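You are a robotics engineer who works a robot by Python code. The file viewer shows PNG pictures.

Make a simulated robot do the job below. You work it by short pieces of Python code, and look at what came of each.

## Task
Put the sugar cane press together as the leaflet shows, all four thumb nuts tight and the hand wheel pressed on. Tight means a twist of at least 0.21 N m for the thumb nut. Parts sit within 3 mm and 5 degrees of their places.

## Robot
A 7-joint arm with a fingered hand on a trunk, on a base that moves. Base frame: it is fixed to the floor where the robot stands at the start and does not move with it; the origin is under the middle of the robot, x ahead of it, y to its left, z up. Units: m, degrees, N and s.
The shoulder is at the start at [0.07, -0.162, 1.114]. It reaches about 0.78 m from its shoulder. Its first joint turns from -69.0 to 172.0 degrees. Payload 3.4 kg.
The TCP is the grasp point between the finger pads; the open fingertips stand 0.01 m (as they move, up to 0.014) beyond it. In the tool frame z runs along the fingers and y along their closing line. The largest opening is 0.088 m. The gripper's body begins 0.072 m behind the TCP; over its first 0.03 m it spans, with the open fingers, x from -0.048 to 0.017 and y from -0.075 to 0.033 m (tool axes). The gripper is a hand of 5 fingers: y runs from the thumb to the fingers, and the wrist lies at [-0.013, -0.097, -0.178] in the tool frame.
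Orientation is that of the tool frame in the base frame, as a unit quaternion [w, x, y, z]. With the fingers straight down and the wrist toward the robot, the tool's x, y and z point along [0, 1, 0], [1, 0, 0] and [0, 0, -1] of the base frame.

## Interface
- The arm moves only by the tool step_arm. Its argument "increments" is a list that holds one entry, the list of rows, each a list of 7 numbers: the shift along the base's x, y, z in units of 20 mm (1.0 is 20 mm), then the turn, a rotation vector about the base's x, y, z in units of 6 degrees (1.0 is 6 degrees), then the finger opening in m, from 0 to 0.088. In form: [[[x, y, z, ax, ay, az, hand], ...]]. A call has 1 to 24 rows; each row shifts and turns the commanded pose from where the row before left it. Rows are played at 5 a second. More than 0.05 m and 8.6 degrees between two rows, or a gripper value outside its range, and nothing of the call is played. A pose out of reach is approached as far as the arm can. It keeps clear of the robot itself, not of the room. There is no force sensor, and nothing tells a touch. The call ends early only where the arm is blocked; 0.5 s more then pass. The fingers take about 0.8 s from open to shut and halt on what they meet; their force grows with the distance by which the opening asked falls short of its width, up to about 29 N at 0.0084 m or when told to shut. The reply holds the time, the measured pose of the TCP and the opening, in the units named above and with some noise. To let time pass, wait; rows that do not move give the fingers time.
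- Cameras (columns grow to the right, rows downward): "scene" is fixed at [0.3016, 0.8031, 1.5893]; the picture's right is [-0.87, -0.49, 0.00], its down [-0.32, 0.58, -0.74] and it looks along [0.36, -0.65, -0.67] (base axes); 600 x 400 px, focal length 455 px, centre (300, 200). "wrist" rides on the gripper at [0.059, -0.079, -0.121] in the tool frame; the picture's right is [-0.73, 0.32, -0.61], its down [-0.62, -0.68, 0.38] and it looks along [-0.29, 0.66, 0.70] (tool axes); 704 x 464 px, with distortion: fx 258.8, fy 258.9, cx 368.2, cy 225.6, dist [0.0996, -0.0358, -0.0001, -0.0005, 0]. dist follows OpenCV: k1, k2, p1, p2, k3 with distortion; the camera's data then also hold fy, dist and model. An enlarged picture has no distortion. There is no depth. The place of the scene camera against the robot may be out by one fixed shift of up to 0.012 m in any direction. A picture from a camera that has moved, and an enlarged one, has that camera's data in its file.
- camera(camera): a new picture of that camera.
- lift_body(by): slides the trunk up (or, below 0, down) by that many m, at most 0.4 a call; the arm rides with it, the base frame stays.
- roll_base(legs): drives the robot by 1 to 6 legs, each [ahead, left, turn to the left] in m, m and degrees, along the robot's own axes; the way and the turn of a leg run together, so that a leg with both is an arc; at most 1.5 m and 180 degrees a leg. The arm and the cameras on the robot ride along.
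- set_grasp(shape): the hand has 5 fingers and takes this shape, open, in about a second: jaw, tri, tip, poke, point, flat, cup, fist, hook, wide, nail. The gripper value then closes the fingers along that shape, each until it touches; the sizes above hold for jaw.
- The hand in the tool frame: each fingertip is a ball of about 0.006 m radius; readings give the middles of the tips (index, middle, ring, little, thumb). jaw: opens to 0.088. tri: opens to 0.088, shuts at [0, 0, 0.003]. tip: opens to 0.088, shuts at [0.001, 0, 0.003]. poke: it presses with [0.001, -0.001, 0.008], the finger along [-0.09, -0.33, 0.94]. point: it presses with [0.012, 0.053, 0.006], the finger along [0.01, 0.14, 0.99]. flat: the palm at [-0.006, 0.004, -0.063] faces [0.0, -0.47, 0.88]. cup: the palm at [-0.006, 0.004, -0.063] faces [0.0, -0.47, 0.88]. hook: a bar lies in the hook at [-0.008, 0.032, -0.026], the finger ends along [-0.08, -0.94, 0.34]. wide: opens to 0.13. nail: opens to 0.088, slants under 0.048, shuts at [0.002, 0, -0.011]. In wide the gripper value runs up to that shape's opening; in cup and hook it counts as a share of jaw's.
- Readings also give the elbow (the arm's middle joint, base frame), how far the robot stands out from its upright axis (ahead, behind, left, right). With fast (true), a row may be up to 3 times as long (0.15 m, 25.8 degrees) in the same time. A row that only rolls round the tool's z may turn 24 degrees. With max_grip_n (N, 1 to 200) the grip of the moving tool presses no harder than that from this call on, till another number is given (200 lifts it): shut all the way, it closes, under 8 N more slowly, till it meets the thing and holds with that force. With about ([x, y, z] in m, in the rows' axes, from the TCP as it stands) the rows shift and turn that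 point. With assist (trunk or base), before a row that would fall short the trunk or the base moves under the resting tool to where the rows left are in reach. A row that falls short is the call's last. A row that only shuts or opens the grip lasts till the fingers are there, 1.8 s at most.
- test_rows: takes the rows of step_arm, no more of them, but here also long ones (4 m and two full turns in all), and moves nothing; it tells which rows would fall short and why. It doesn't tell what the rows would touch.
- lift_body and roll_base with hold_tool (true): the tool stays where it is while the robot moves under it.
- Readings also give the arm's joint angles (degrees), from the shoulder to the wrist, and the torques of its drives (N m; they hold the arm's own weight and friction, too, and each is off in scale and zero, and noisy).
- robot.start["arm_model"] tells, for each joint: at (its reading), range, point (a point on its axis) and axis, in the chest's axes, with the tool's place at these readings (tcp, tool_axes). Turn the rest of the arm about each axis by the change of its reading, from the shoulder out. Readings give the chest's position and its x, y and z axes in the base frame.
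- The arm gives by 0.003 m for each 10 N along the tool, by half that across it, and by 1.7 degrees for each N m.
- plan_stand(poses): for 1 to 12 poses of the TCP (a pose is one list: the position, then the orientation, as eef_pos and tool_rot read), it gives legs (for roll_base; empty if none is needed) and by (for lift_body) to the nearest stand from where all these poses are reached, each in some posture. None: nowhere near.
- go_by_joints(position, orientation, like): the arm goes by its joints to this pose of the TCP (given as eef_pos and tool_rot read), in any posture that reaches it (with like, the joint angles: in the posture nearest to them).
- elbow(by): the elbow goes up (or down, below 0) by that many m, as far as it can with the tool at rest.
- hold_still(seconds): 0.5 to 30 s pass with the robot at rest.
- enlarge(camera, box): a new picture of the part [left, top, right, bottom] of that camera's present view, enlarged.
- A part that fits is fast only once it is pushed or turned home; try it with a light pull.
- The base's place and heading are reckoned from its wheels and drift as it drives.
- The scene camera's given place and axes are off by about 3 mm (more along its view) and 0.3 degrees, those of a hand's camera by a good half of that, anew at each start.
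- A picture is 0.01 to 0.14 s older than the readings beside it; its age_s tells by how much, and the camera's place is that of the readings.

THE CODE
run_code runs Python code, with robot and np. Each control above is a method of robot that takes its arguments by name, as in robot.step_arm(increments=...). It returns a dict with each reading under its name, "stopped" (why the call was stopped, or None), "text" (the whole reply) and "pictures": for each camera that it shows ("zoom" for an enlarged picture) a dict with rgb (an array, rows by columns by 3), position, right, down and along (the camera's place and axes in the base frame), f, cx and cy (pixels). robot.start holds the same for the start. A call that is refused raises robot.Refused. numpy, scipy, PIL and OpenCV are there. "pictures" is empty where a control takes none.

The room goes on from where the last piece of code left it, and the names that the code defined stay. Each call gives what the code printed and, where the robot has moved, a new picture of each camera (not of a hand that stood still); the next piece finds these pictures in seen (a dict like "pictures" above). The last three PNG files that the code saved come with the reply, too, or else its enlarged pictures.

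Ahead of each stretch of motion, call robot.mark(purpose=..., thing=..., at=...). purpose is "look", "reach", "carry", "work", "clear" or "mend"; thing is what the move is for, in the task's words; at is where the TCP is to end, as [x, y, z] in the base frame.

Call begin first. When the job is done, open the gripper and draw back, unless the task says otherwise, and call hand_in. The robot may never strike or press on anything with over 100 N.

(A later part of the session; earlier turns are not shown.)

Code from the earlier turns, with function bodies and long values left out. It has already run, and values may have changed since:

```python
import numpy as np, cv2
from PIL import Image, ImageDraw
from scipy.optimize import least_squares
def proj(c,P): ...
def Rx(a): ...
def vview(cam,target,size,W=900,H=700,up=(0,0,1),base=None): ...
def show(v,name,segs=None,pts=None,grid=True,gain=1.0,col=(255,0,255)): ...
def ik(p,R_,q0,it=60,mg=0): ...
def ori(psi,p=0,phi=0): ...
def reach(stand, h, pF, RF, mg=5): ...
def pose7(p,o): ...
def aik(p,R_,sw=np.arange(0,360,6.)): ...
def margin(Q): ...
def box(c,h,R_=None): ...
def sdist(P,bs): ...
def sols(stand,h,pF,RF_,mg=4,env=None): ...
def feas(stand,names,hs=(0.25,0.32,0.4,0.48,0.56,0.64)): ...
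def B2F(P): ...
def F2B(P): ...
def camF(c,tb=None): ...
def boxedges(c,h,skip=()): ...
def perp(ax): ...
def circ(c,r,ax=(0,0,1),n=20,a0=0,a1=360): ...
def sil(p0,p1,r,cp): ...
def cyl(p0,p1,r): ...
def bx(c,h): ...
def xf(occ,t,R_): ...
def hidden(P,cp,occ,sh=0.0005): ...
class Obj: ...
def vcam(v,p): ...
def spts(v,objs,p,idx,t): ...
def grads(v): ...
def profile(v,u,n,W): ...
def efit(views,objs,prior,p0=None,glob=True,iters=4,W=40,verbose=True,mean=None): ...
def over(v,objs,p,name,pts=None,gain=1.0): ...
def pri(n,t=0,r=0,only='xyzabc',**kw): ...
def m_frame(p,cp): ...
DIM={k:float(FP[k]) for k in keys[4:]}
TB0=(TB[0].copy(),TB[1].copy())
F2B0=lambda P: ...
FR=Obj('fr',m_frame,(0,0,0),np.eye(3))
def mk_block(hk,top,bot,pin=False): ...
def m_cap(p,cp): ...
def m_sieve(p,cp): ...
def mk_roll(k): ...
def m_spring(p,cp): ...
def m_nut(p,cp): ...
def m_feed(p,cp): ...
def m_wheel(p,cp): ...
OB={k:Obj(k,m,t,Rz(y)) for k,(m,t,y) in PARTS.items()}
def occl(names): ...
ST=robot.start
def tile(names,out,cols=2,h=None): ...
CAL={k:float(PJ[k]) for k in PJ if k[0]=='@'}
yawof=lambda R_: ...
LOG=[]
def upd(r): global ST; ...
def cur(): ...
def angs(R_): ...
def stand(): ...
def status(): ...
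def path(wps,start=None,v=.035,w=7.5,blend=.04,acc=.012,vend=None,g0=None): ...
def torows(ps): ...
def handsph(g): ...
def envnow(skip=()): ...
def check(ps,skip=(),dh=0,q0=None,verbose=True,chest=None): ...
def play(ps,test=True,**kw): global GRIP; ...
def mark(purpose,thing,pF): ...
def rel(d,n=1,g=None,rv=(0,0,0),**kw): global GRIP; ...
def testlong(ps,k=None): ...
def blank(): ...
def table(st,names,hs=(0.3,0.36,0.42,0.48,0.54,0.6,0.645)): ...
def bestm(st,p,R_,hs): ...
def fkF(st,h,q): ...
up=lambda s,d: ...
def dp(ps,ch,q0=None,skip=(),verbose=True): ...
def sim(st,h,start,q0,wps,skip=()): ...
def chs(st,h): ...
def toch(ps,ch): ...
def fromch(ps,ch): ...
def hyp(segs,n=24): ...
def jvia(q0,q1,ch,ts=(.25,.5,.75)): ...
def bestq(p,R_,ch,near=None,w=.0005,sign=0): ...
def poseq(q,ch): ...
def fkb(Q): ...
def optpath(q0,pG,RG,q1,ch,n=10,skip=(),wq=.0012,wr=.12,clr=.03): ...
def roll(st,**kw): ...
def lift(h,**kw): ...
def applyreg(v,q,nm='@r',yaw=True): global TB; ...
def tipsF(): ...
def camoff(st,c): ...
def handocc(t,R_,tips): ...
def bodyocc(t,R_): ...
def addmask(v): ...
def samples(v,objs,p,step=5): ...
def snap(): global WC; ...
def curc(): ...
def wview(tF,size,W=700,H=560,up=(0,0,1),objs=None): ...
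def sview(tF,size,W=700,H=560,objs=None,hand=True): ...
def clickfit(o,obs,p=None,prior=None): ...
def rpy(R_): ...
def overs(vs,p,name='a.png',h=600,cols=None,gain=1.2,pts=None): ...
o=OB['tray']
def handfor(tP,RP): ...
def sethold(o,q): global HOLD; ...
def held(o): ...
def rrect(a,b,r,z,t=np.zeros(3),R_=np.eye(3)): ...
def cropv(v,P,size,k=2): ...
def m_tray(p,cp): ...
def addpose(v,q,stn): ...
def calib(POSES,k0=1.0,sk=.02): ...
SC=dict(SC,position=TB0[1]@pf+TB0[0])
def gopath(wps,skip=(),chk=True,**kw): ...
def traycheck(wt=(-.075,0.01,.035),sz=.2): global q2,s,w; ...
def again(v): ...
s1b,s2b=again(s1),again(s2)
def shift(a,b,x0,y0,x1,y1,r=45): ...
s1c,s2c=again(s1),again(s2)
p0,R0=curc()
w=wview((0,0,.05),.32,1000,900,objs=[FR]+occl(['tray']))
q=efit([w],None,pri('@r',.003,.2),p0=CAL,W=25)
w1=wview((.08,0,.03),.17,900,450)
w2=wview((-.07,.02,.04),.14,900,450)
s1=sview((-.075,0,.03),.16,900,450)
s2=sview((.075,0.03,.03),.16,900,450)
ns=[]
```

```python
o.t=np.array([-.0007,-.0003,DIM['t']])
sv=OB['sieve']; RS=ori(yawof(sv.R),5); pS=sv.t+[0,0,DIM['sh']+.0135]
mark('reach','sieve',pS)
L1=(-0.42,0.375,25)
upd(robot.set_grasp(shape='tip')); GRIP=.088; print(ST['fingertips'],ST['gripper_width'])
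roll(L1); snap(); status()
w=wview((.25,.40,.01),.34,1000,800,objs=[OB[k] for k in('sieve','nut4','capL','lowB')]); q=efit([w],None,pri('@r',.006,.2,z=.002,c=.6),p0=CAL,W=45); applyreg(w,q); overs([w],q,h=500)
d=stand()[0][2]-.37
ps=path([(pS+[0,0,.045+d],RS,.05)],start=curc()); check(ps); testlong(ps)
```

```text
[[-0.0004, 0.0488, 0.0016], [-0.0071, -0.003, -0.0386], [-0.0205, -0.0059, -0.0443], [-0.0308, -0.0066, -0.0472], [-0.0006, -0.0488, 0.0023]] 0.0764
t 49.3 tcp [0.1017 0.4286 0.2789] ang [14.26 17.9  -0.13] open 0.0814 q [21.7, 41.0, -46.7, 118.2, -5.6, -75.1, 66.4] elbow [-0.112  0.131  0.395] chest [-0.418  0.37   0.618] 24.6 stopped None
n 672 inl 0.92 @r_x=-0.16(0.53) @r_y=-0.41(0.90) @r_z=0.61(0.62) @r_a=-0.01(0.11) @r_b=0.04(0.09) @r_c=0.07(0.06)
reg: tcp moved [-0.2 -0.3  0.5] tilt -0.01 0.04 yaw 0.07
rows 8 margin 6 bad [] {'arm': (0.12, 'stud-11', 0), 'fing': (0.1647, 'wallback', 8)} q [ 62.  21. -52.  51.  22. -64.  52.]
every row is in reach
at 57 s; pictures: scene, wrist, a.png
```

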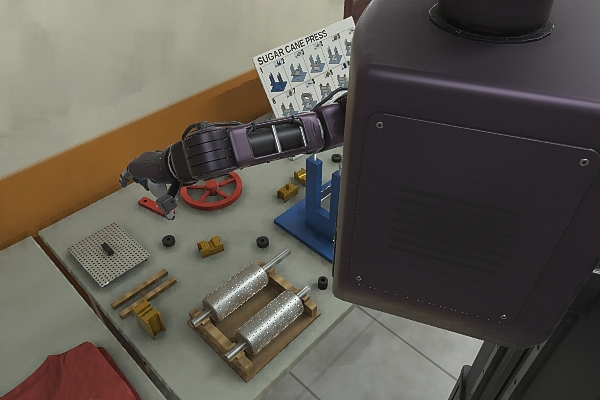

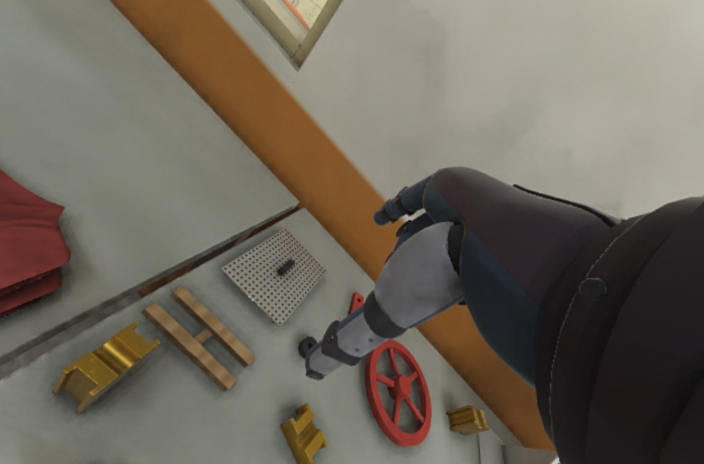

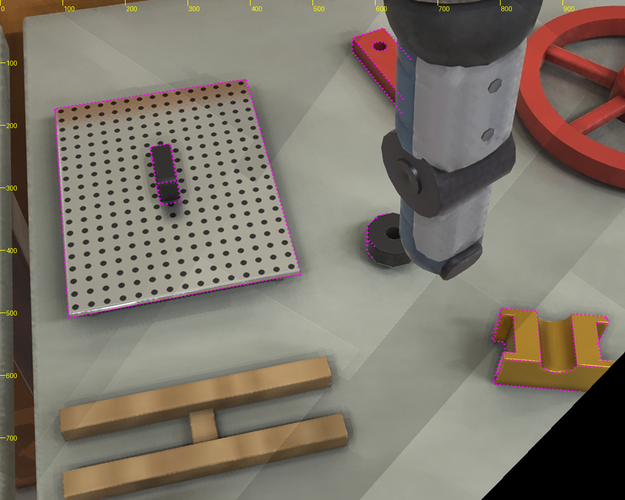

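```python
play(ps); status(); e=B2F(ST['elbow']); print('elbow after lowering',e-[0,0,d])
if e[2]-d>.14 and e[1]>.17:
    lift(.37); snap(); status(); print(ST['fingertips'])
    w=wview(sv.t+[0,0,.03],.22,1000,800,objs=[sv]); q=efit([w],None,{**pri('@r',.003,.15,z=.002,c=.2),**pri('sieve',0,.3,'c'),'ka':.001,'kb':.001,'kh':.001},p0=CAL,W=35); applyreg(w,q); overs([w],q,h=600); print(curc()[0]-pS)
```

```text
t 62.0 tcp [0.3089 0.4646 0.3211] ang [0.41 4.73 0.1 ] open 0.0495 q [58.5, 19.4, -42.0, 52.7, 15.5, -65.7, 46.6] elbow [-0.013  0.288  0.482] chest [-0.417  0.373  0.619] 24.7 stopped None
elbow after lowering [-0.0127  0.2882  0.2339]
t 65.5 tcp [0.3093 0.4633 0.0704] ang [ 0.41  4.75 -0.06] open 0.0495 q [58.7, 19.5, -42.4, 52.4, 15.8, -65.6, 46.7] elbow [-0.012  0.29   0.233] chest [-0.416  0.374  0.369] 24.7 stopped None
[[-0.0008, 0.0314, 0.0036], [-0.0068, -0.0026, -0.0391], [-0.021, -0.0054, -0.047], [-0.0312, -0.0065, -0.0519], [-0.0003, -0.0307, 0.0024]]
n 314 inl 0.80 @r_x=-0.56(0.45) @r_y=0.19(0.51) @r_z=1.04(0.49) @r_a=0.05(0.14) @r_b=-0.09(0.13) @r_c=0.03(0.17) sieve_c=-0.06(0.20) ka=14.28(0.17) kb=5.86(0.12) kh=16.81(0.39)
reg: tcp moved [-0.4  0.3  1.1] tilt 0.05 -0.09 yaw 0.03
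[-0.0007 -0.0027  0.0446]
at 66 s; pictures: scene, wrist, a.png
```

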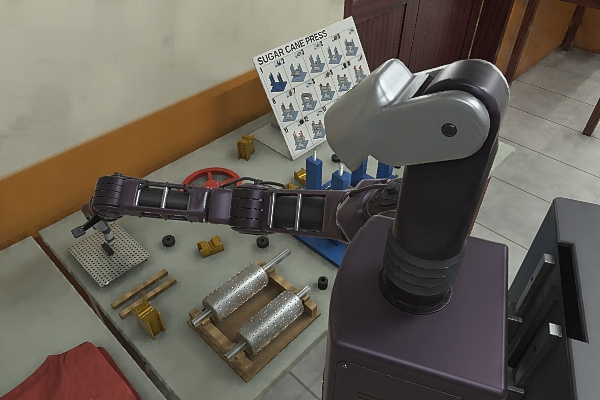

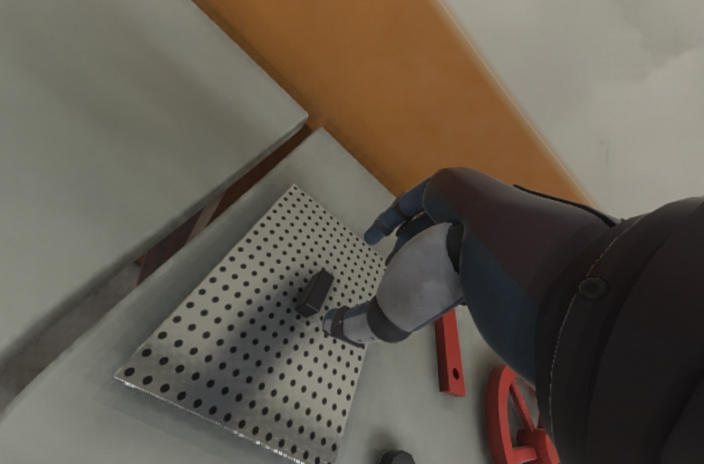

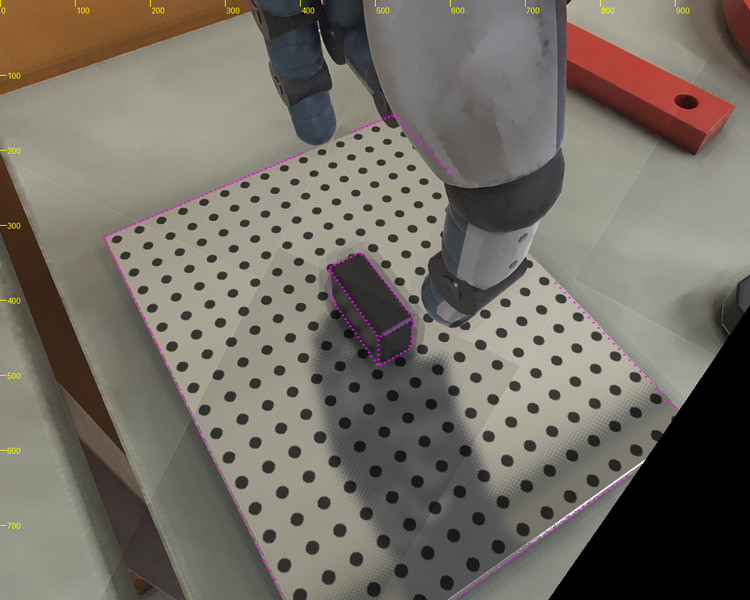

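```python
G=pS+[0,.0005,-.0006]
gopath([(G+[0,0,.02],RS,.046),(G,RS,.042)],['sieve'],v=.018,acc=.008)
w=wview(sv.t+[0,0,.025],.09,700,560,objs=[sv]); 
rel([0,0,0],1,g=0.,max_grip_n=18); snap(); status(); print(ST['fingertips'])
w2=wview(sv.t+[0,0,.025],.09,700,560,objs=[sv]); overs([w,w2],CAL,h=450)
```

```text
rows 5 margin 15 bad [] {'arm': (0.1018, 'r20', 5), 'fing': (0.0176, 'table', 5), 'wrist': (0.1193, 'midB2', 5), 'palm': (0.4087, 'midA1', 5)} q [ 57.  17. -44.  45.  14. -58.  48.]
  miss cam [-0.2 -0.2  1.7] eef [-1.   0.3  2.2] deg [-0.09 -0.1  -0.27]
t 68.4 tcp [0.3079 0.4676 0.0288] ang [ 0.12  4.93 -0.19] open 0.0265 q [57.3, 16.0, -43.0, 43.3, 13.0, -57.5, 48.3] elbow [-0.017  0.307  0.227] chest [-0.419  0.373  0.371] 24.7 stopped None
[[-0.0003, 0.0161, 0.003], [-0.0067, -0.0025, -0.0448], [-0.0209, -0.0064, -0.0514], [-0.0296, -0.0066, -0.0569], [0.0003, -0.0197, 0.0026]]
at 68 s; pictures: scene, wrist, a.png
```

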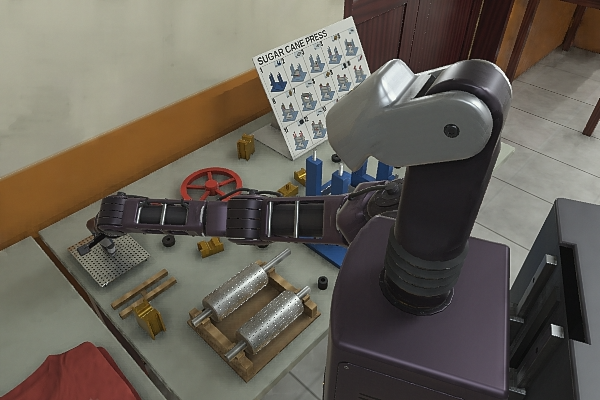

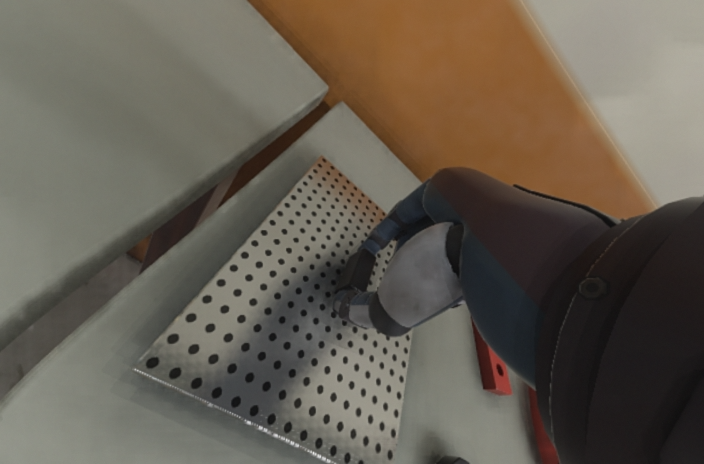

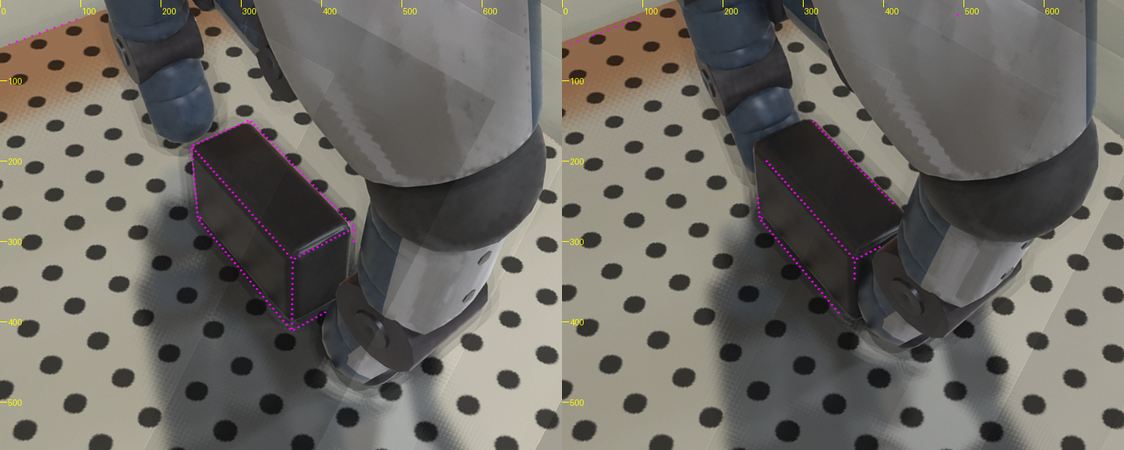

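```python
pc,Rc=curc(); HOLD=(Rc.T@(sv.t-pc),Rc.T@sv.R)
mark('carry','sieve',(0,0,.045))
lift(.635); snap(); status(); held(sv)
w=wview(sv.t+[0,0,.015],.24,1000,800,objs=[sv]); w2=wview(sv.t+[0,0,.025],.07,500,400,objs=[sv])
q=efit([w,w2],None,pri('sieve',.0015,2),p0=CAL,W=35); sethold(sv,q); overs([w],q,h=500); held(sv); print(sv.t,rpy(sv.R),HOLD[0])
zS=DIM['t']+.002
pP,RP=handfor((-.0007,-.0003,zS),np.eye(3)); print(pP,angs(RP))
ps=path([((.10,.2,.29),RP@Rx(-6),None),(pP+[0,0,.245],RP@Rx(-4),None),(pP+[0,0,.12],RP,None),(pP+[0,0,.04],RP,None)],start=curc(),v=.032); check(ps,['sieve']); testlong(ps); dp(ps,stand(),np.array(ST['joint angles']),['sieve']);
```

```text
t 72.2 tcp [0.3079 0.467  0.2898] ang [-0.03  5.11 -0.33] open 0.0242 q [57.2, 16.4, -43.9, 44.0, 13.1, -57.8, 49.0] elbow [-0.019  0.304  0.486] chest [-0.416  0.373  0.633] 24.7 stopped None
n 359 inl 0.84 sieve_x=0.23(0.19) sieve_y=0.90(0.16) sieve_z=1.12(0.22) sieve_a=-0.85(0.27) sieve_b=-1.37(0.25) sieve_c=-0.81(0.18)
[0.3096 0.4661 0.2602] [-1.02 -1.54 -0.62] [-0.0002 -0.0011  0.0297]
[-0.0014 -0.0005  0.0448] [0.58 3.59 0.82]
rows 28 margin -1 bad [] {'arm': (0.1625, 'stud-11', 5), 'fing': (0.0294, 'post1-1', 24), 'wrist': (0.0234, 'post-1-1', 28), 'palm': (0.0259, 'post1-1', 28)} q [-14.  71. -60.  71. -69. -26. 172.]
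every row is in reach

dp cost 4464 margin 9 (row 6) maxstep 11 clear 0.052 q0 [ 57.  16. -43.  45.  12. -58.  49.] q [-21.  19.  48.  71.  60. -40. -47.] elbow [-0.31  0.11  0.36]
at 72 s; pictures: scene, wrist, a.png
```

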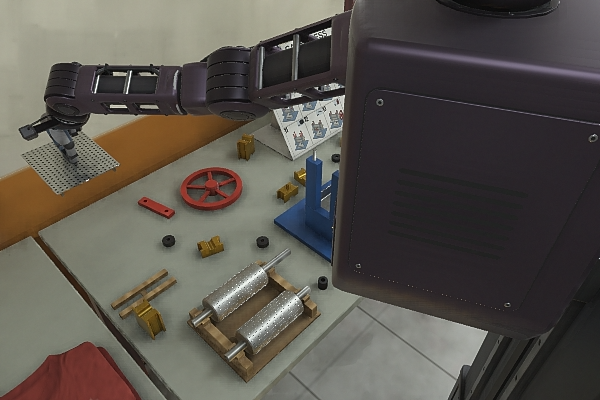

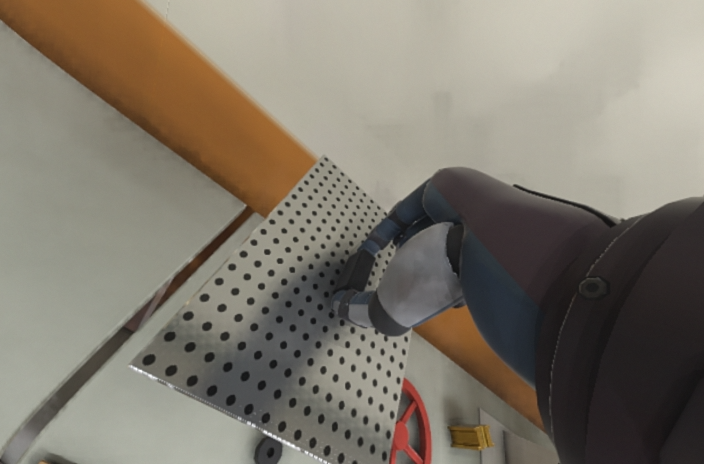

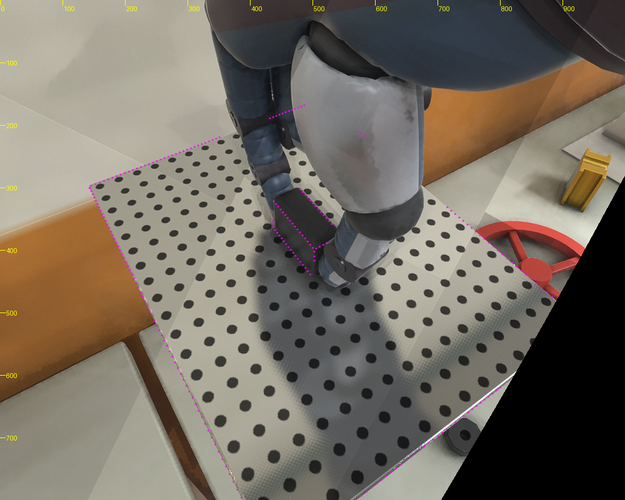

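```python
print(ST['fingertips'])
ok=play(ps); snap(); status(); held(sv); print(ST['fingertips'])
tr=OB['tray']
w=wview((-.01,0.01,.06),.34,1100,900,objs=[FR,sv]+occl(['tray'])); w2=wview(sv.t+[0,0,.025],.07,500,400,objs=[sv])
q=efit([w,w2],None,{**pri('@r',.003,.15,c=.3),**pri('sieve',.003,1.5)},p0=CAL,W=35); overs([w],q,h=700); print(sv.pose(q)[0],rpy(sv.pose(q)[1]))
```

```text
[[-0.0004, 0.016, 0.0033], [-0.0063, -0.0019, -0.0496], [-0.0213, -0.0039, -0.0543], [-0.031, -0.0053, -0.0584], [0.0003, -0.0197, 0.0026]]
t 79.3 tcp [-0.0009 -0.0026  0.0833] ang [0.5  3.57 0.85] open 0.0226 q [-12.7, 69.1, -59.5, 69.0, -70.5, -25.4, 172.8] elbow [-0.186 -0.004  0.505] chest [-0.418  0.371  0.642] 24.7 stopped None
[[-0.0004, 0.016, 0.0033], [-0.0063, -0.0019, -0.0496], [-0.0213, -0.0039, -0.0543], [-0.031, -0.0053, -0.0584], [0.0002, -0.0202, 0.0026]]
n 913 inl 0.83 @r_x=1.35(0.16) @r_y=0.90(0.20) @r_z=-0.38(0.22) @r_a=0.02(0.08) @r_b=-0.04(0.09) @r_c=-0.15(0.05) sieve_x=1.41(0.27) sieve_y=-0.06(0.21) sieve_z=-0.77(0.34) sieve_a=-0.46(0.34) sieve_b=-0.35(0.29) sieve_c=1.20(0.22)
[-0.     -0.0005  0.0527] [-0.45 -0.19  1.24]
at 79 s; pictures: scene, wrist, a.png
```

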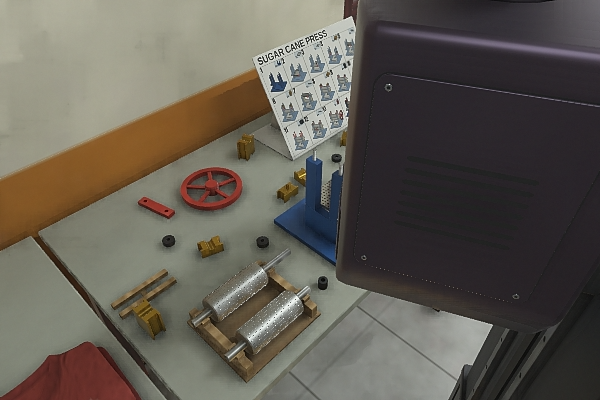

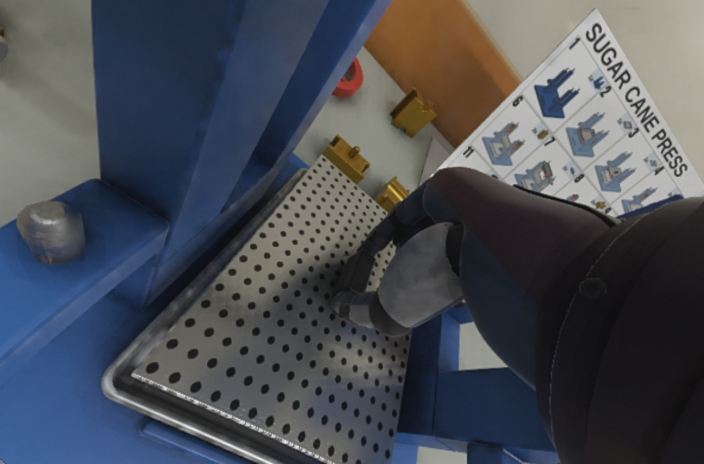

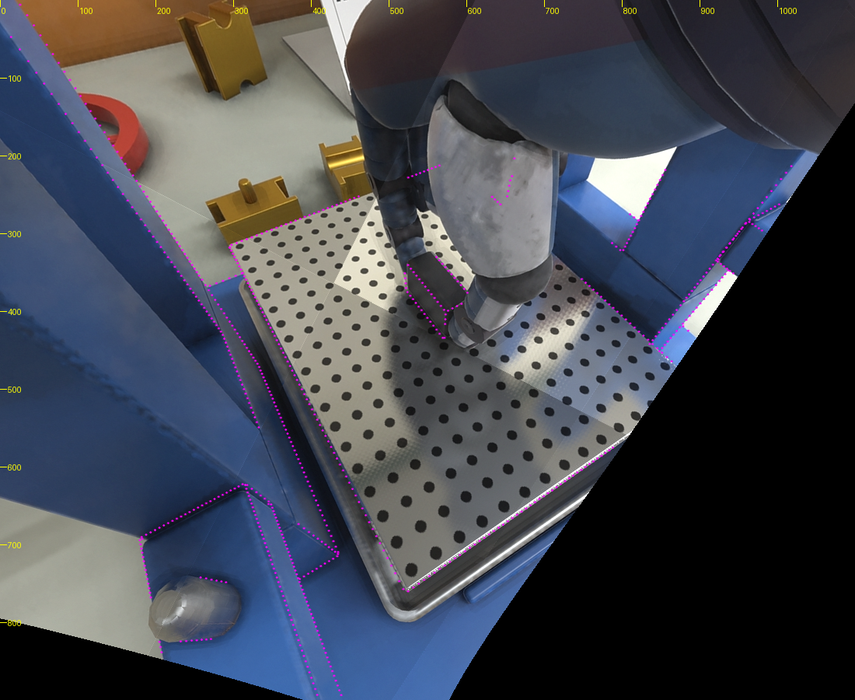

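```python
applyreg(w,q); sethold(sv,q)
pP,RP=handfor((-.0005,-.0002,zS),np.eye(3))
gopath([(pP+[0,0,.02],RP,0.),(pP,RP,0.)],['sieve','tray'],v=.012,acc=.005); status(); held(sv)
w=wview((-.01,0.01,.04),.30,1100,900,objs=[FR,sv]+occl(['tray'])); w2=wview(sv.t+[0,0,.025],.07,500,400,objs=[sv])
q=efit([w,w2],None,{**pri('@r',.003,.15,c=.3),**pri('sieve',.003,1.5)},p0=CAL,W=35); overs([w],q,h=600); print(sv.pose(q)[0],rpy(sv.pose(q)[1]))
```

```text
reg: tcp moved [ 1.3  0.7 -0.3] tilt 0.02 -0.04 yaw -0.15
rows 5 margin -1 bad [] {'fing': (0.0233, 'plate', 5), 'wrist': (0.0226, 'post-11', 3), 'palm': (0.0256, 'post1-1', 5)} q [-25.  37.  10.  55. -73.  13. 120.]
  miss cam [ 0.3 -1.  12.8] eef [ 0.5  0.  12.3] deg [-0.26 -0.57  0.13]
t 81.7 tcp [-0.0006  0.0001  0.0576] ang [-0.64  3.79  0.99] open 0.0244 q [-26.5, 37.8, 10.5, 57.7, -78.9, 12.0, 127.3] elbow [-0.282  0.047  0.41 ] chest [-0.423  0.378  0.64 ] 24.5 stopped None
n 875 inl 0.81 @r_x=-1.26(0.12) @r_y=0.61(0.16) @r_z=0.32(0.19) @r_a=0.01(0.07) @r_b=0.02(0.07) @r_c=0.10(0.05) sieve_x=-0.23(0.23) sieve_y=0.69(0.18) sieve_z=1.49(0.28) sieve_a=-1.51(0.31) sieve_b=-0.19(0.25) sieve_c=-4.58(0.20)
[-0.0001 -0.0006  0.0294] [-1.76 -0.81 -4.42]
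at 82 s; pictures: scene, wrist, a.png
```

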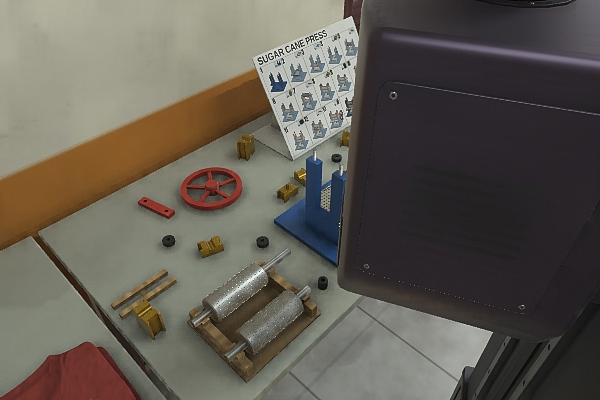

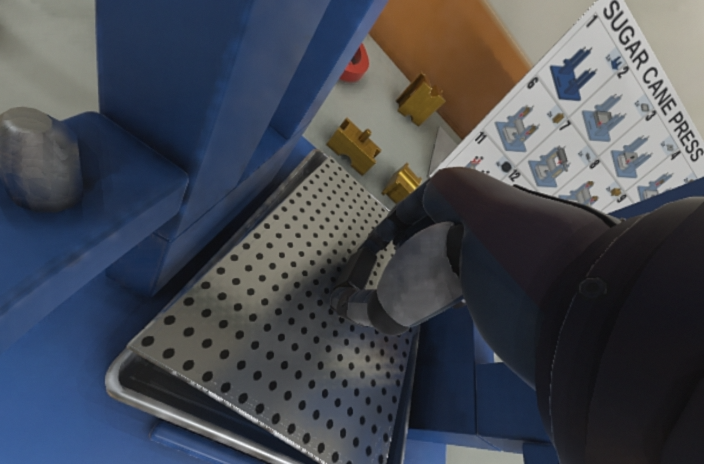

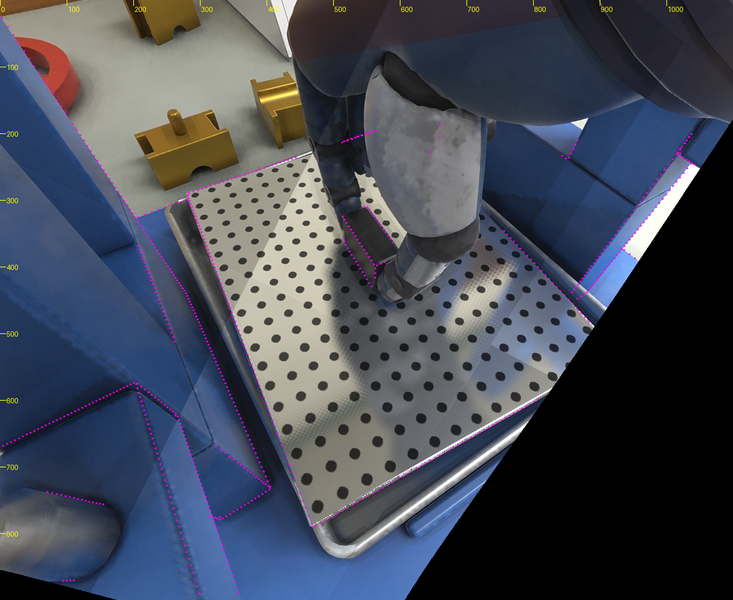

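```python
print(LOG[-2][2],LOG[-1][2],ST['fingertips'])
applyreg(w,q); sethold(sv,q)
mark('mend','sieve',pP)
rel([0,0,.016],2); snap(); status(); held(sv); print(ST['joint torques'],ST['fingertips'])
def sievecheck(h=600):
    global w,q
    w=wview((-.01,0.01,.04),.30,1100,900,objs=[FR,sv]+occl(['tray'])); w2=wview(sv.t+[0,0,.025],.07,500,400,objs=[sv])
    q=efit([w,w2],None,{**pri('@r',.002,.15,c=.3),**pri('sieve',.002,2)},p0=CAL,W=45); print(sv.pose(q)[0],rpy(sv.pose(q)[1]))
    over(w,None,q,'t0.png'); show(vcam(w,q)|{'rgb':np.array(Image.open('t0.png'))},'t0.png',segs=rrect(.085,.0662,.008,DIM['t']+.029,np.array([-.0007,-.0003,0])),col=(0,255,0),grid=False); tile(['t0.png'],'a.png',cols=1,h=h)
sievecheck(800)
```

```text
[1.47, 12.26, 0.85, 0.05, 0.12, -0.64, 0.07] [-3.09, 0.03, -4.46, -2.65, -0.68, 0.9, -0.19] [[-0.0002, 0.017, 0.0032], [-0.0063, -0.0019, -0.0496], [-0.0213, -0.0039, -0.0543], [-0.031, -0.0053, -0.0584], [0.0014, -0.0192, 0.0022]]
reg: tcp moved [-1.2  0.8  0.3] tilt 0.01 0.02 yaw 0.1
t 82.7 tcp [-0.0006  0.0023  0.0626] ang [-0.45  3.63  0.97] open 0.0227 q [-30.3, 42.1, 4.3, 62.6, -81.1, 6.3, 137.8] elbow [-0.287  0.032  0.428] chest [-0.418  0.373  0.639] 24.6 stopped None
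[-0.83, 8.45, 2.67, 1.86, 0.24, -0.28, 0.1] [[0.0006, 0.015, 0.0038], [-0.0063, -0.0019, -0.0496], [-0.0213, -0.0039, -0.0543], [-0.031, -0.0053, -0.0584], [0.0018, -0.02, 0.002]]
n 907 inl 0.83 @r_x=1.61(0.11) @r_y=-0.94(0.16) @r_z=-0.23(0.17) @r_a=-0.01(0.07) @r_b=0.03(0.07) @r_c=-0.06(0.04) sieve_x=0.97(0.23) sieve_y=-1.01(0.18) sieve_z=-0.03(0.28) sieve_a=-0.92(0.31) sieve_b=0.09(0.28) sieve_c=0.57(0.23)
[-0.0003  0.0006  0.034 ] [-2.71 -0.6  -3.73]
at 83 s; pictures: scene, wrist, a.png
```

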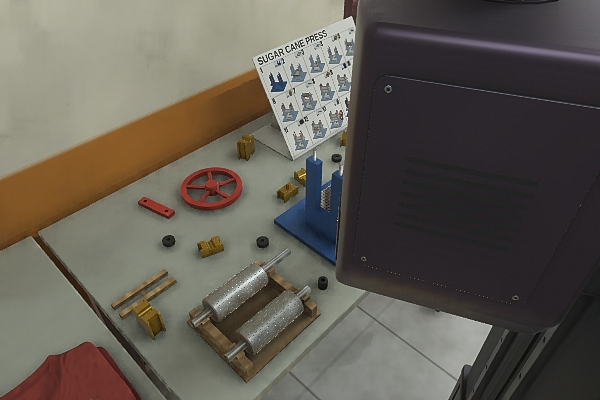

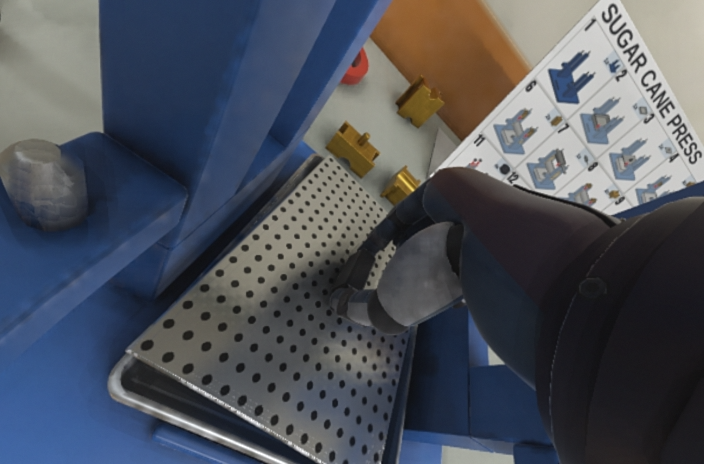

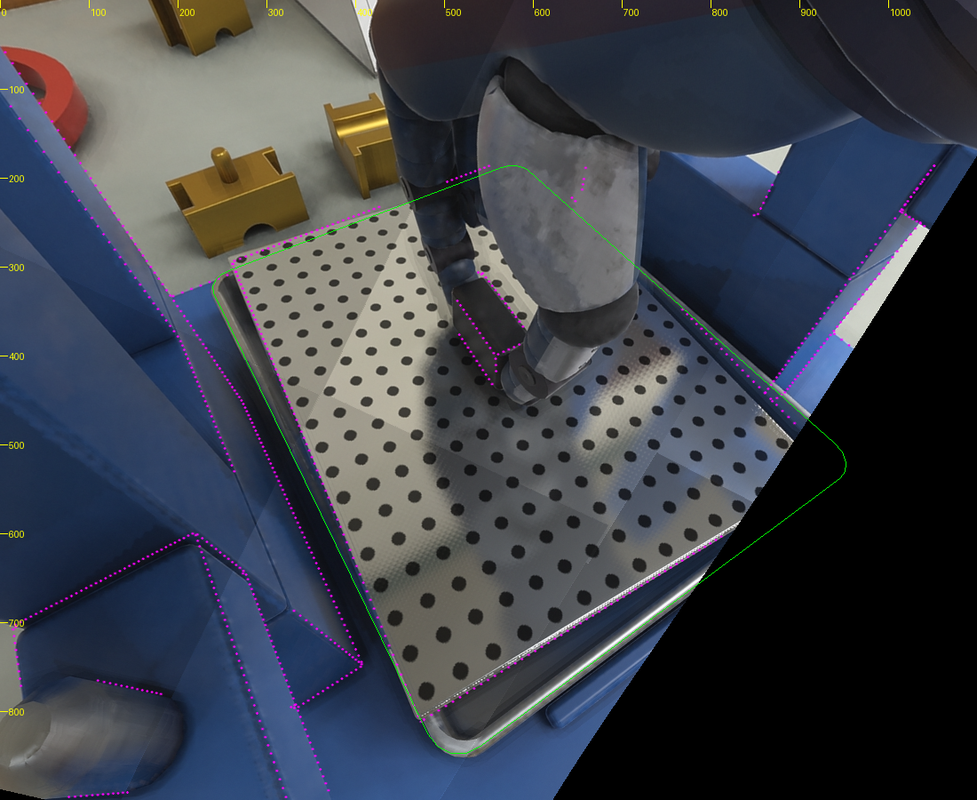

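```python
sa,sb,sh_=DIM['sa'],DIM['sb'],DIM['sh']
def linefit(o,v,obs,p,prior):
    ks=list(prior)
    def res(x):
        qq={**p,**dict(zip(ks,x))};t,R_=o.pose(qq);c=vcam(v,qq);r=[]
        for A,B,uv in obs:
            a=proj(c,t+R_@np.array(A))
            if B is None: r+=list((a-uv)/2)
            else:
                b=proj(c,t+R_@np.array(B));d=(b-a)/np.linalg.norm(b-a);e=np.array(uv)-a;r.append((d[0]*e[1]-d[1]*e[0])/2)
        return np.r_[r,x/np.array([prior[k] for k in ks])]
    s_=least_squares(res,np.zeros(len(ks)),x_scale=[prior[k] for k in ks]);print('res px',(2*s_.fun[:-len(ks)]).round(1));return {**p,**dict(zip(ks,s_.x))}
ql=linefit(sv,w,[((-sa,sb,sh_),None,(470,807)),((sa,sb,sh_),None,(259,291)),((-sa,-sb,sh_),(sa,-sb,sh_),(720,326)),((-sa,-sb,sh_),(sa,-sb,sh_),(889,495)),((-sa,sb,sh_),(-sa,-sb,sh_),(821,593)),((sa,sb,sh_),(sa,-sb,sh_),(450,233))],q,pri('sieve',.004,5))
print(sv.pose(ql)[0],rpy(sv.pose(ql)[1]))
w2=wview(sv.t+[0,0,.025],.07,500,400,objs=[sv])
q=efit([w,w2],None,{**pri('@r',.001,.1),**pri('sieve',.001,1)},p0=ql,glob=False); print(sv.pose(q)[0],rpy(sv.pose(q)[1])); overs([w,w2],q,h=600)
```

```text
res px [-0.1 -0.9 -1.2  0.4 -1.3  0.4 -1.  -0.5]
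[0.0005 0.0019 0.0313] [ 1.84  0.27 -3.56]
n 915 inl 0.79 @r_x=1.63(0.10) @r_y=-0.95(0.14) @r_z=-0.23(0.15) @r_a=-0.01(0.06) @r_b=0.05(0.06) @r_c=-0.05(0.04) sieve_x=2.13(0.22) sieve_y=-0.22(0.19) sieve_z=-2.24(0.27) sieve_a=2.56(0.31) sieve_b=0.21(0.25) sieve_c=0.74(0.21)
[0.0008 0.0013 0.0318] [ 0.76 -0.24 -3.58]
at 83 s; pictures: a.png
```

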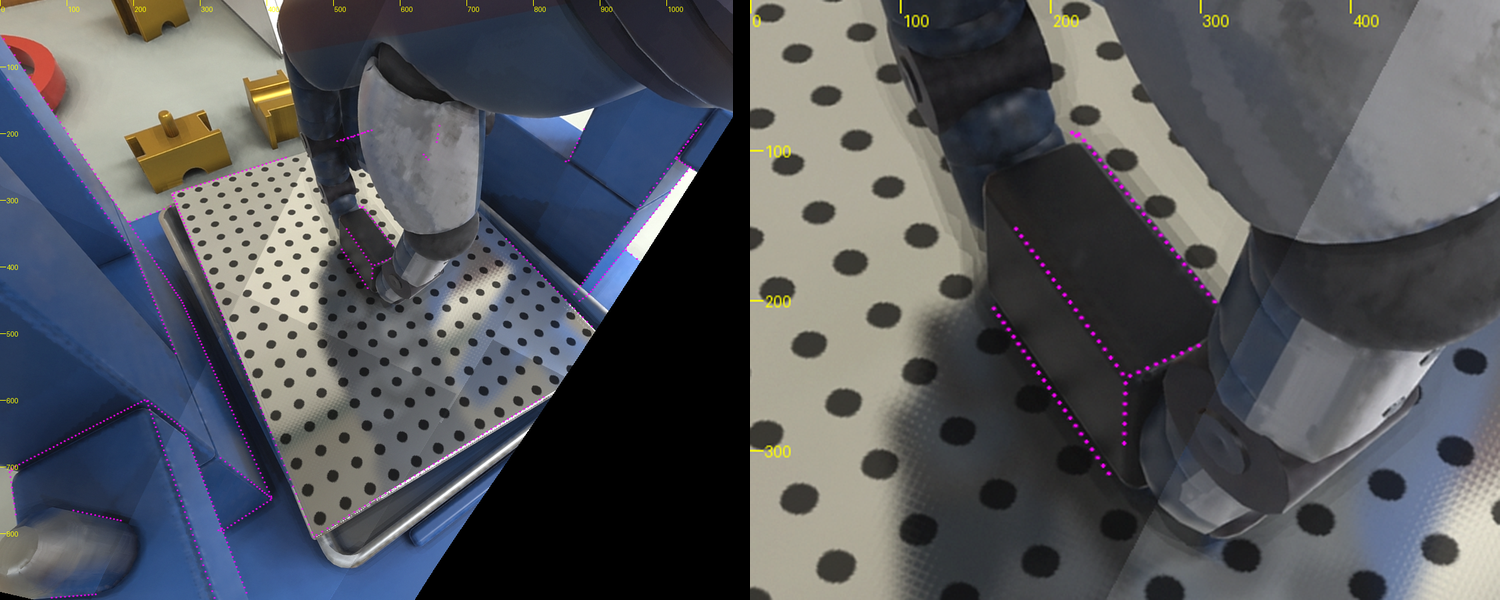

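```python
applyreg(w,q); sethold(sv,q); held(sv)
pP,RP=handfor((-.0005,-.0002,zS),np.eye(3))
gopath([(pP+[0,0,.017],RP,0.),(pP+[0,0,.007],RP,0.)],['sieve','tray'],v=.005,w=2,acc=.003,blend=.002); status(); held(sv); print(ST['joint torques'])
def sievecheck(h=600,pr=None):
    global w,q
    w=wview((-.01,0.01,.04),.30,1100,900,objs=[FR,sv]+occl(['tray'])); w2=wview(sv.t+[0,0,.025],.07,500,400,objs=[sv])
    q=efit([w,w2],None,{**pri('@r',.002,.15,c=.3),**(pr or pri('sieve',.002,1))},p0=CAL,W=30); print(sv.pose(q)[0],rpy(sv.pose(q)[1])); overs([w],q,h=h)
sievecheck()
```

```text
reg: tcp moved [ 1.5 -1.  -0.3] tilt -0.01 0.05 yaw -0.05
rows 5 margin 34 bad [] {'fing': (0.0312, 'plate', 5), 'wrist': (0.0221, 'post-1-1', 5), 'palm': (0.027, 'post1-1', 0)} q [-26.  36.  15.  58. -80.  16. 121.]
  miss cam [1.1 0.9 1. ] eef [2.1 0.4 0.1] deg [ 0.18 -0.08 -0.55]
t 84.1 tcp [-0.0007  0.0002  0.0531] ang [2.61 3.62 0.46] open 0.0227 q [-26.9, 36.7, 12.5, 58.0, -77.6, 14.2, 121.3] elbow [-0.286  0.05   0.406] chest [-0.416  0.372  0.639] 24.6 stopped None
[-0.06, 8.63, 2.53, 2.02, 0.34, -0.14, 0.08]
n 836 inl 0.82 @r_x=-0.80(0.12) @r_y=-1.12(0.17) @r_z=-0.81(0.20) @r_a=0.02(0.07) @r_b=0.04(0.07) @r_c=0.19(0.06) sieve_x=-1.27(0.23) sieve_y=-1.13(0.20) sieve_z=-0.86(0.30) sieve_a=-1.13(0.30) sieve_b=-0.49(0.27) sieve_c=-0.13(0.21)
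[-0.0007 -0.0003  0.0222] [-0.94 -0.58 -0.67]
at 84 s; pictures: scene, wrist, a.png
```

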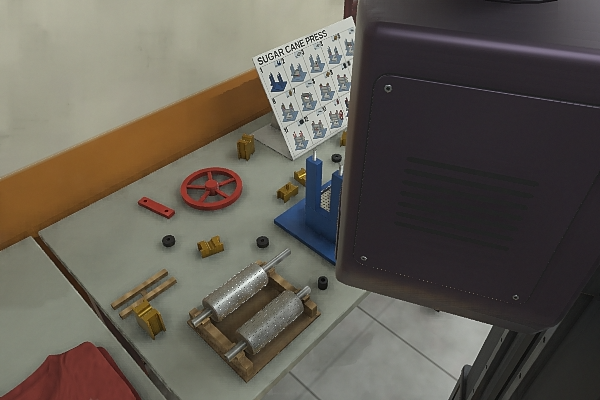

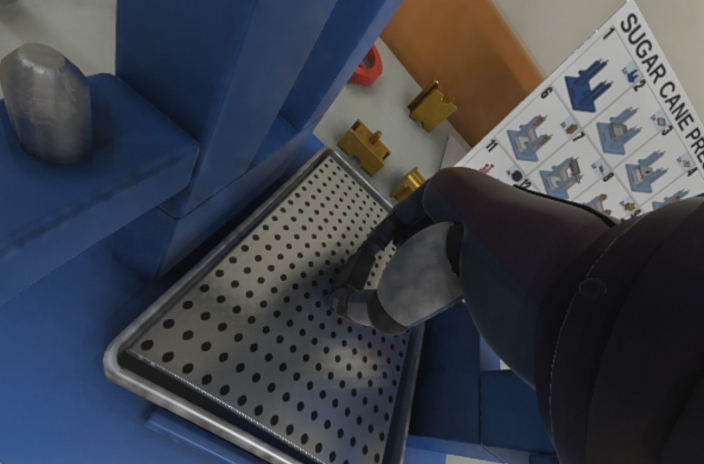

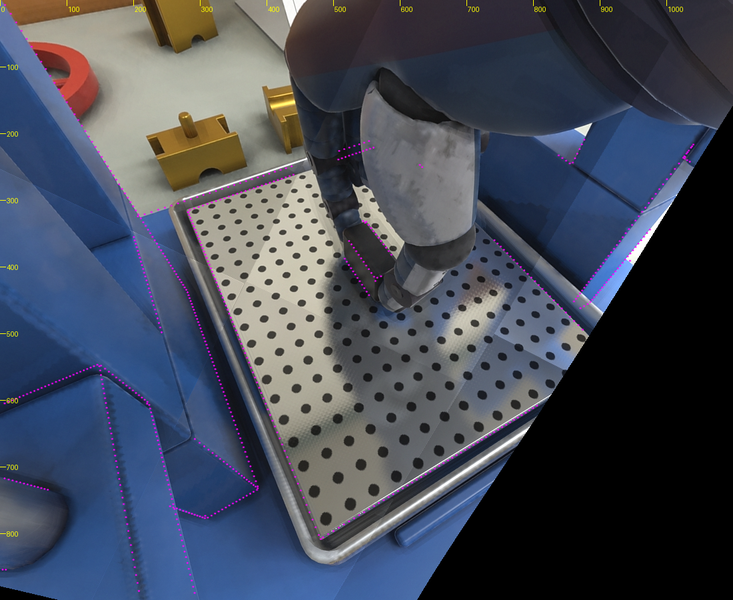

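```python
applyreg(w,q); sethold(sv,q); mark('carry','sieve',pP)
rel([0,0,-.0065],2,rv=(0,0,.6)); print(ST['joint torques'])
mark('clear','sieve',(0,0,.28))
rel([0,0,0],1,g=.042); snap(); status(); sv.t,sv.R=np.array([-.0007,-.0003,.0158]),np.eye(3); sievecheck(450)
```

```text
reg: tcp moved [-0.7 -0.8 -0.9] tilt 0.02 0.04 yaw 0.19
[-0.66, 7.41, 1.56, 1.67, 0.21, 0.1, 0.08]
t 86.5 tcp [-0.0028 -0.0009  0.0458] ang [3.38 3.23 0.32] open 0.0432 q [-24.7, 35.2, 14.6, 54.9, -76.1, 16.8, 115.8] elbow [-0.283  0.056  0.405] chest [-0.419  0.37   0.638] 24.8 stopped None
n 902 inl 0.79 @r_x=0.77(0.16) @r_y=0.90(0.18) @r_z=-0.05(0.22) @r_a=0.08(0.08) @r_b=-0.04(0.08) @r_c=-0.02(0.07) sieve_x=0.23(0.24) sieve_y=-0.28(0.20) sieve_z=0.68(0.32) sieve_a=-1.62(0.32) sieve_b=-0.34(0.26) sieve_c=-0.50(0.21)
[-0.0005 -0.0006  0.0165] [-1.61 -0.35 -0.5 ]
at 86 s; pictures: scene, wrist, a.png
```

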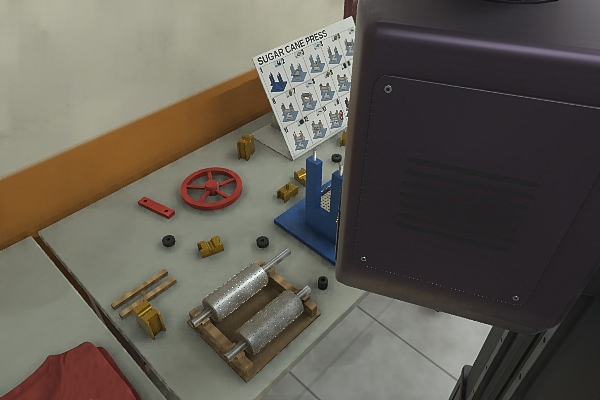

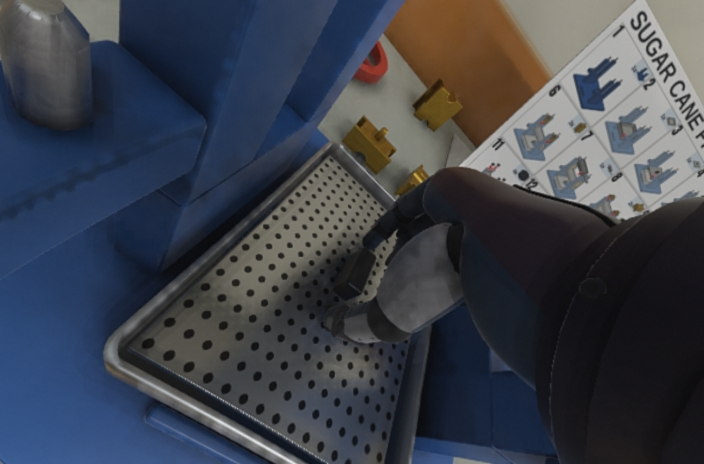

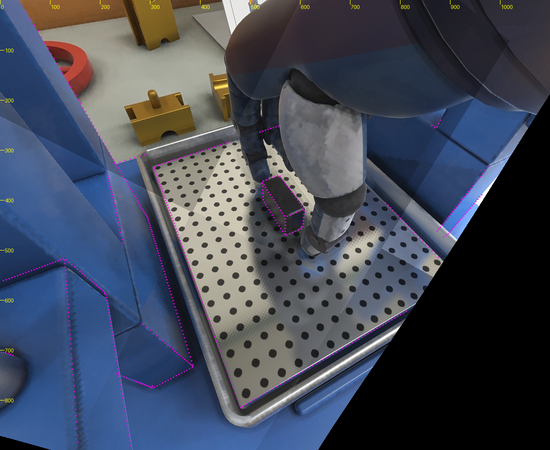

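```python
applyreg(w,q); sv.t=np.array([-.0005,-.0004,.0158])
lb=OB['lowB']; RG=ori(yawof(lb.R)-90,0); OFF=np.array([-.014,0,.020])   # block origin in the tool frame
pG=lb.t-RG@OFF; print(pG)
p0,R0=curc(); c0=stand()
for hl in (.46,.52):
    d=c0[0][2]-hl
    Pa=path([(p0+[0,0,.05],R0,.05),((0.0,0,.2),ori(0,12),.07),((0.02,0.02,.285),ori(-5,14),.08),((.09,.17,.285),ori(-12,8),.088),(pG+[0,0,.05+d],RG,.088)],start=(p0,R0),v=.038); qa=check(Pa,['sieve'])
    ch=(np.r_[c0[0][:2],hl],c0[1]); Pb=path([(pG,RG,.046)],start=(pG+[0,0,.05],RG)); qb=check(Pb,['lowB'],chest=ch,q0=qa)
    for C1 in [(-0.39,0.17,22),(-0.42,0.17,22),(-0.40,0.14,25)]:
        chu=(np.r_[c0[0][:2],.62],c0[1]); chC=chs(C1,.62); RSl=ori(90,0); pSl=np.array([0,DIM['py'],DIM['H']+.004])-RSl@OFF
        U=fromch(toch([(pSl+[0,0,.05],RSl,0)],chC),chu)[0]
        Pc=path([(U[0],U[1],0)],start=(pG+[0,0,.62-hl],RG)); print(C1,U[0].round(3),end=' '); qc=check(Pc,['lowB'],chest=chu,q0=qb)
        Pd=path([(pSl-[0,0,.06],RSl,0)],start=(pSl+[0,0,.05],RSl)); qd=check(Pd,['lowB'],chest=chC,q0=qc)
blank()
```

```text
reg: tcp moved [ 0.8  1.  -0.1] tilt 0.08 -0.04 yaw -0.02
[0.1631 0.3091 0.02  ]
rows 20 margin -1 bad [] {'fing': (0.0186, 'tray4', 0), 'wrist': (0.0217, 'post-1-1', 1), 'palm': (0.0277, 'post1-1', 2), 'arm': (0.1554, 'stud-11', 17)} q [ 30.  48. -46.  98.  17. -81.  82.]
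rows 4 margin 0 bad [] {'fing': (0.011, 'table', 4), 'arm': (0.0075, 'stud-11', 0), 'wrist': (0.0725, 'r20', 4), 'palm': (0.2185, 'tray3', 4)} q [ 40.  49. -69.  89.  19. -71.  96.]
(-0.39, 0.17, 22) [-0.038  0.305  0.283] rows 16 margin 11 bad [] {'fing': (0.145, 'r20', 3), 'arm': (0.1723, 'stud-11', 1), 'palm': (0.1975, 'post11', 2), 'wrist': (0.1729, 'stud11', 8)} q [ 30.  84. -64. 126.  88. -34. -38.]
rows 5 margin 18 bad [] {'fing': (-0.0069, 'post11', 4), 'wrist': (0.0883, 'stud-1-1', 5), 'arm': (0.5223, 'nut10', 5), 'palm': (0.005, 'stud-11', 5)} q [ 28.  72. -76. 109.  88. -24. -49.]
(-0.42, 0.17, 22) [-0.008  0.306  0.283] rows 16 margin 11 bad [] {'fing': (0.1477, 'r20', 3), 'arm': (0.1727, 'stud-11', 1), 'wrist': (0.1733, 'stud11', 8), 'palm': (0.4279, 'wallback', 12)} q [ 33.  81. -63. 120.  94. -38. -44.]
rows 5 margin 24 bad [] {'fing': (-0.0069, 'post11', 4), 'wrist': (0.0883, 'stud-1-1', 5), 'arm': (0.52, 'nut10', 5), 'palm': (0.005, 'stud-11', 5)} q [ 29.  69. -72. 103.  96. -28. -57.]
(-0.4, 0.14, 25) [-0.032  0.315  0.283] rows 16 margin 11 bad [] {'fing': (0.1455, 'r20', 3), 'arm': (0.1726, 'stud-11', 1), 'palm': (0.1987, 'post11', 2), 'wrist': (0.1779, 'stud11', 8)} q [ 21.  81. -53. 126.  83. -37. -31.]
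rows 5 margin 18 bad [] {'fing': (-0.0069, 'post11', 4), 'wrist': (0.0883, 'stud-1-1', 5), 'arm': (0.5069, 'nut10', 5), 'palm': (0.005, 'stud-11', 5)} q [ 23.  70. -69. 109.  81. -26. -42.]
rows 21 margin -0 bad [] {'fing': (0.0186, 'tray4', 0), 'wrist': (0.0217, 'post-1-1', 1), 'palm': (0.0277, 'post1-1', 2), 'arm': (0.14, 'stud-11', 19)} q [ 13.  22. -11.  87.  -6. -74.  55.]
rows 4 margin 7 bad [] {'fing': (0.011, 'table', 4), 'arm': (0.0932, 'post-11', 0), 'wrist': (0.0725, 'r20', 4), 'palm': (0.2185, 'tray3', 4)} q [ 13.  19. -10.  76. -10. -64.  56.]
(-0.39, 0.17, 22) [-0.038  0.305  0.283] rows 16 margin 17 bad [] {'fing': (0.1053, 'r20', 3), 'arm': (0.121, 'stud-11', 5), 'wrist': (0.1574, 'stud11', 8), 'palm': (0.4509, 'wallback', 12)} q [ -4.  78. -25. 126.  86. -43. -39.]
rows 5 margin 18 bad [] {'fing': (-0.0069, 'post11', 4), 'wrist': (0.0883, 'stud-1-1', 5), 'arm': (0.3904, 'feed2', 4), 'palm': (0.005, 'stud-11', 5)} q [ -5.  62. -32. 109.  80. -42. -53.]
(-0.42, 0.17, 22) [-0.008  0.306  0.283] rows 16 margin 17 bad [] {'fing': (0.109, 'r20', 3), 'arm': (0.12, 'stud-11', 5), 'wrist': (0.159, 'stud11', 9), 'palm': (0.4279, 'wallback', 12)} q [ -1.  72. -21. 120.  88. -52. -43.]
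rows 5 margin 24 bad [] {'fing': (-0.0069, 'post11', 4), 'wrist': (0.0883, 'stud-1-1', 5), 'arm': (0.3801, 'feed2', 5), 'palm': (0.005, 'stud-11', 5)} q [ -1.  58. -28. 103.  83. -48. -58.]
(-0.4, 0.14, 25) [-0.032  0.315  0.283] rows 16 margin 17 bad [] {'fing': (0.106, 'r20', 3), 'arm': (0.1225, 'stud-11', 5), 'wrist': (0.1646, 'stud11', 9), 'palm': (0.4598, 'wallback', 13)} q [ -5.  73. -20. 126.  81. -48. -33.]
rows 5 margin 18 bad [] {'fing': (-0.0069, 'post11', 4), 'wrist': (0.0883, 'stud-1-1', 5), 'arm': (0.3763, 'feed2', 5), 'palm': (0.005, 'stud-11', 5)} q [ -5.  59. -30. 109.  76. -43. -48.]
at 86 s; pictures: z.png
```

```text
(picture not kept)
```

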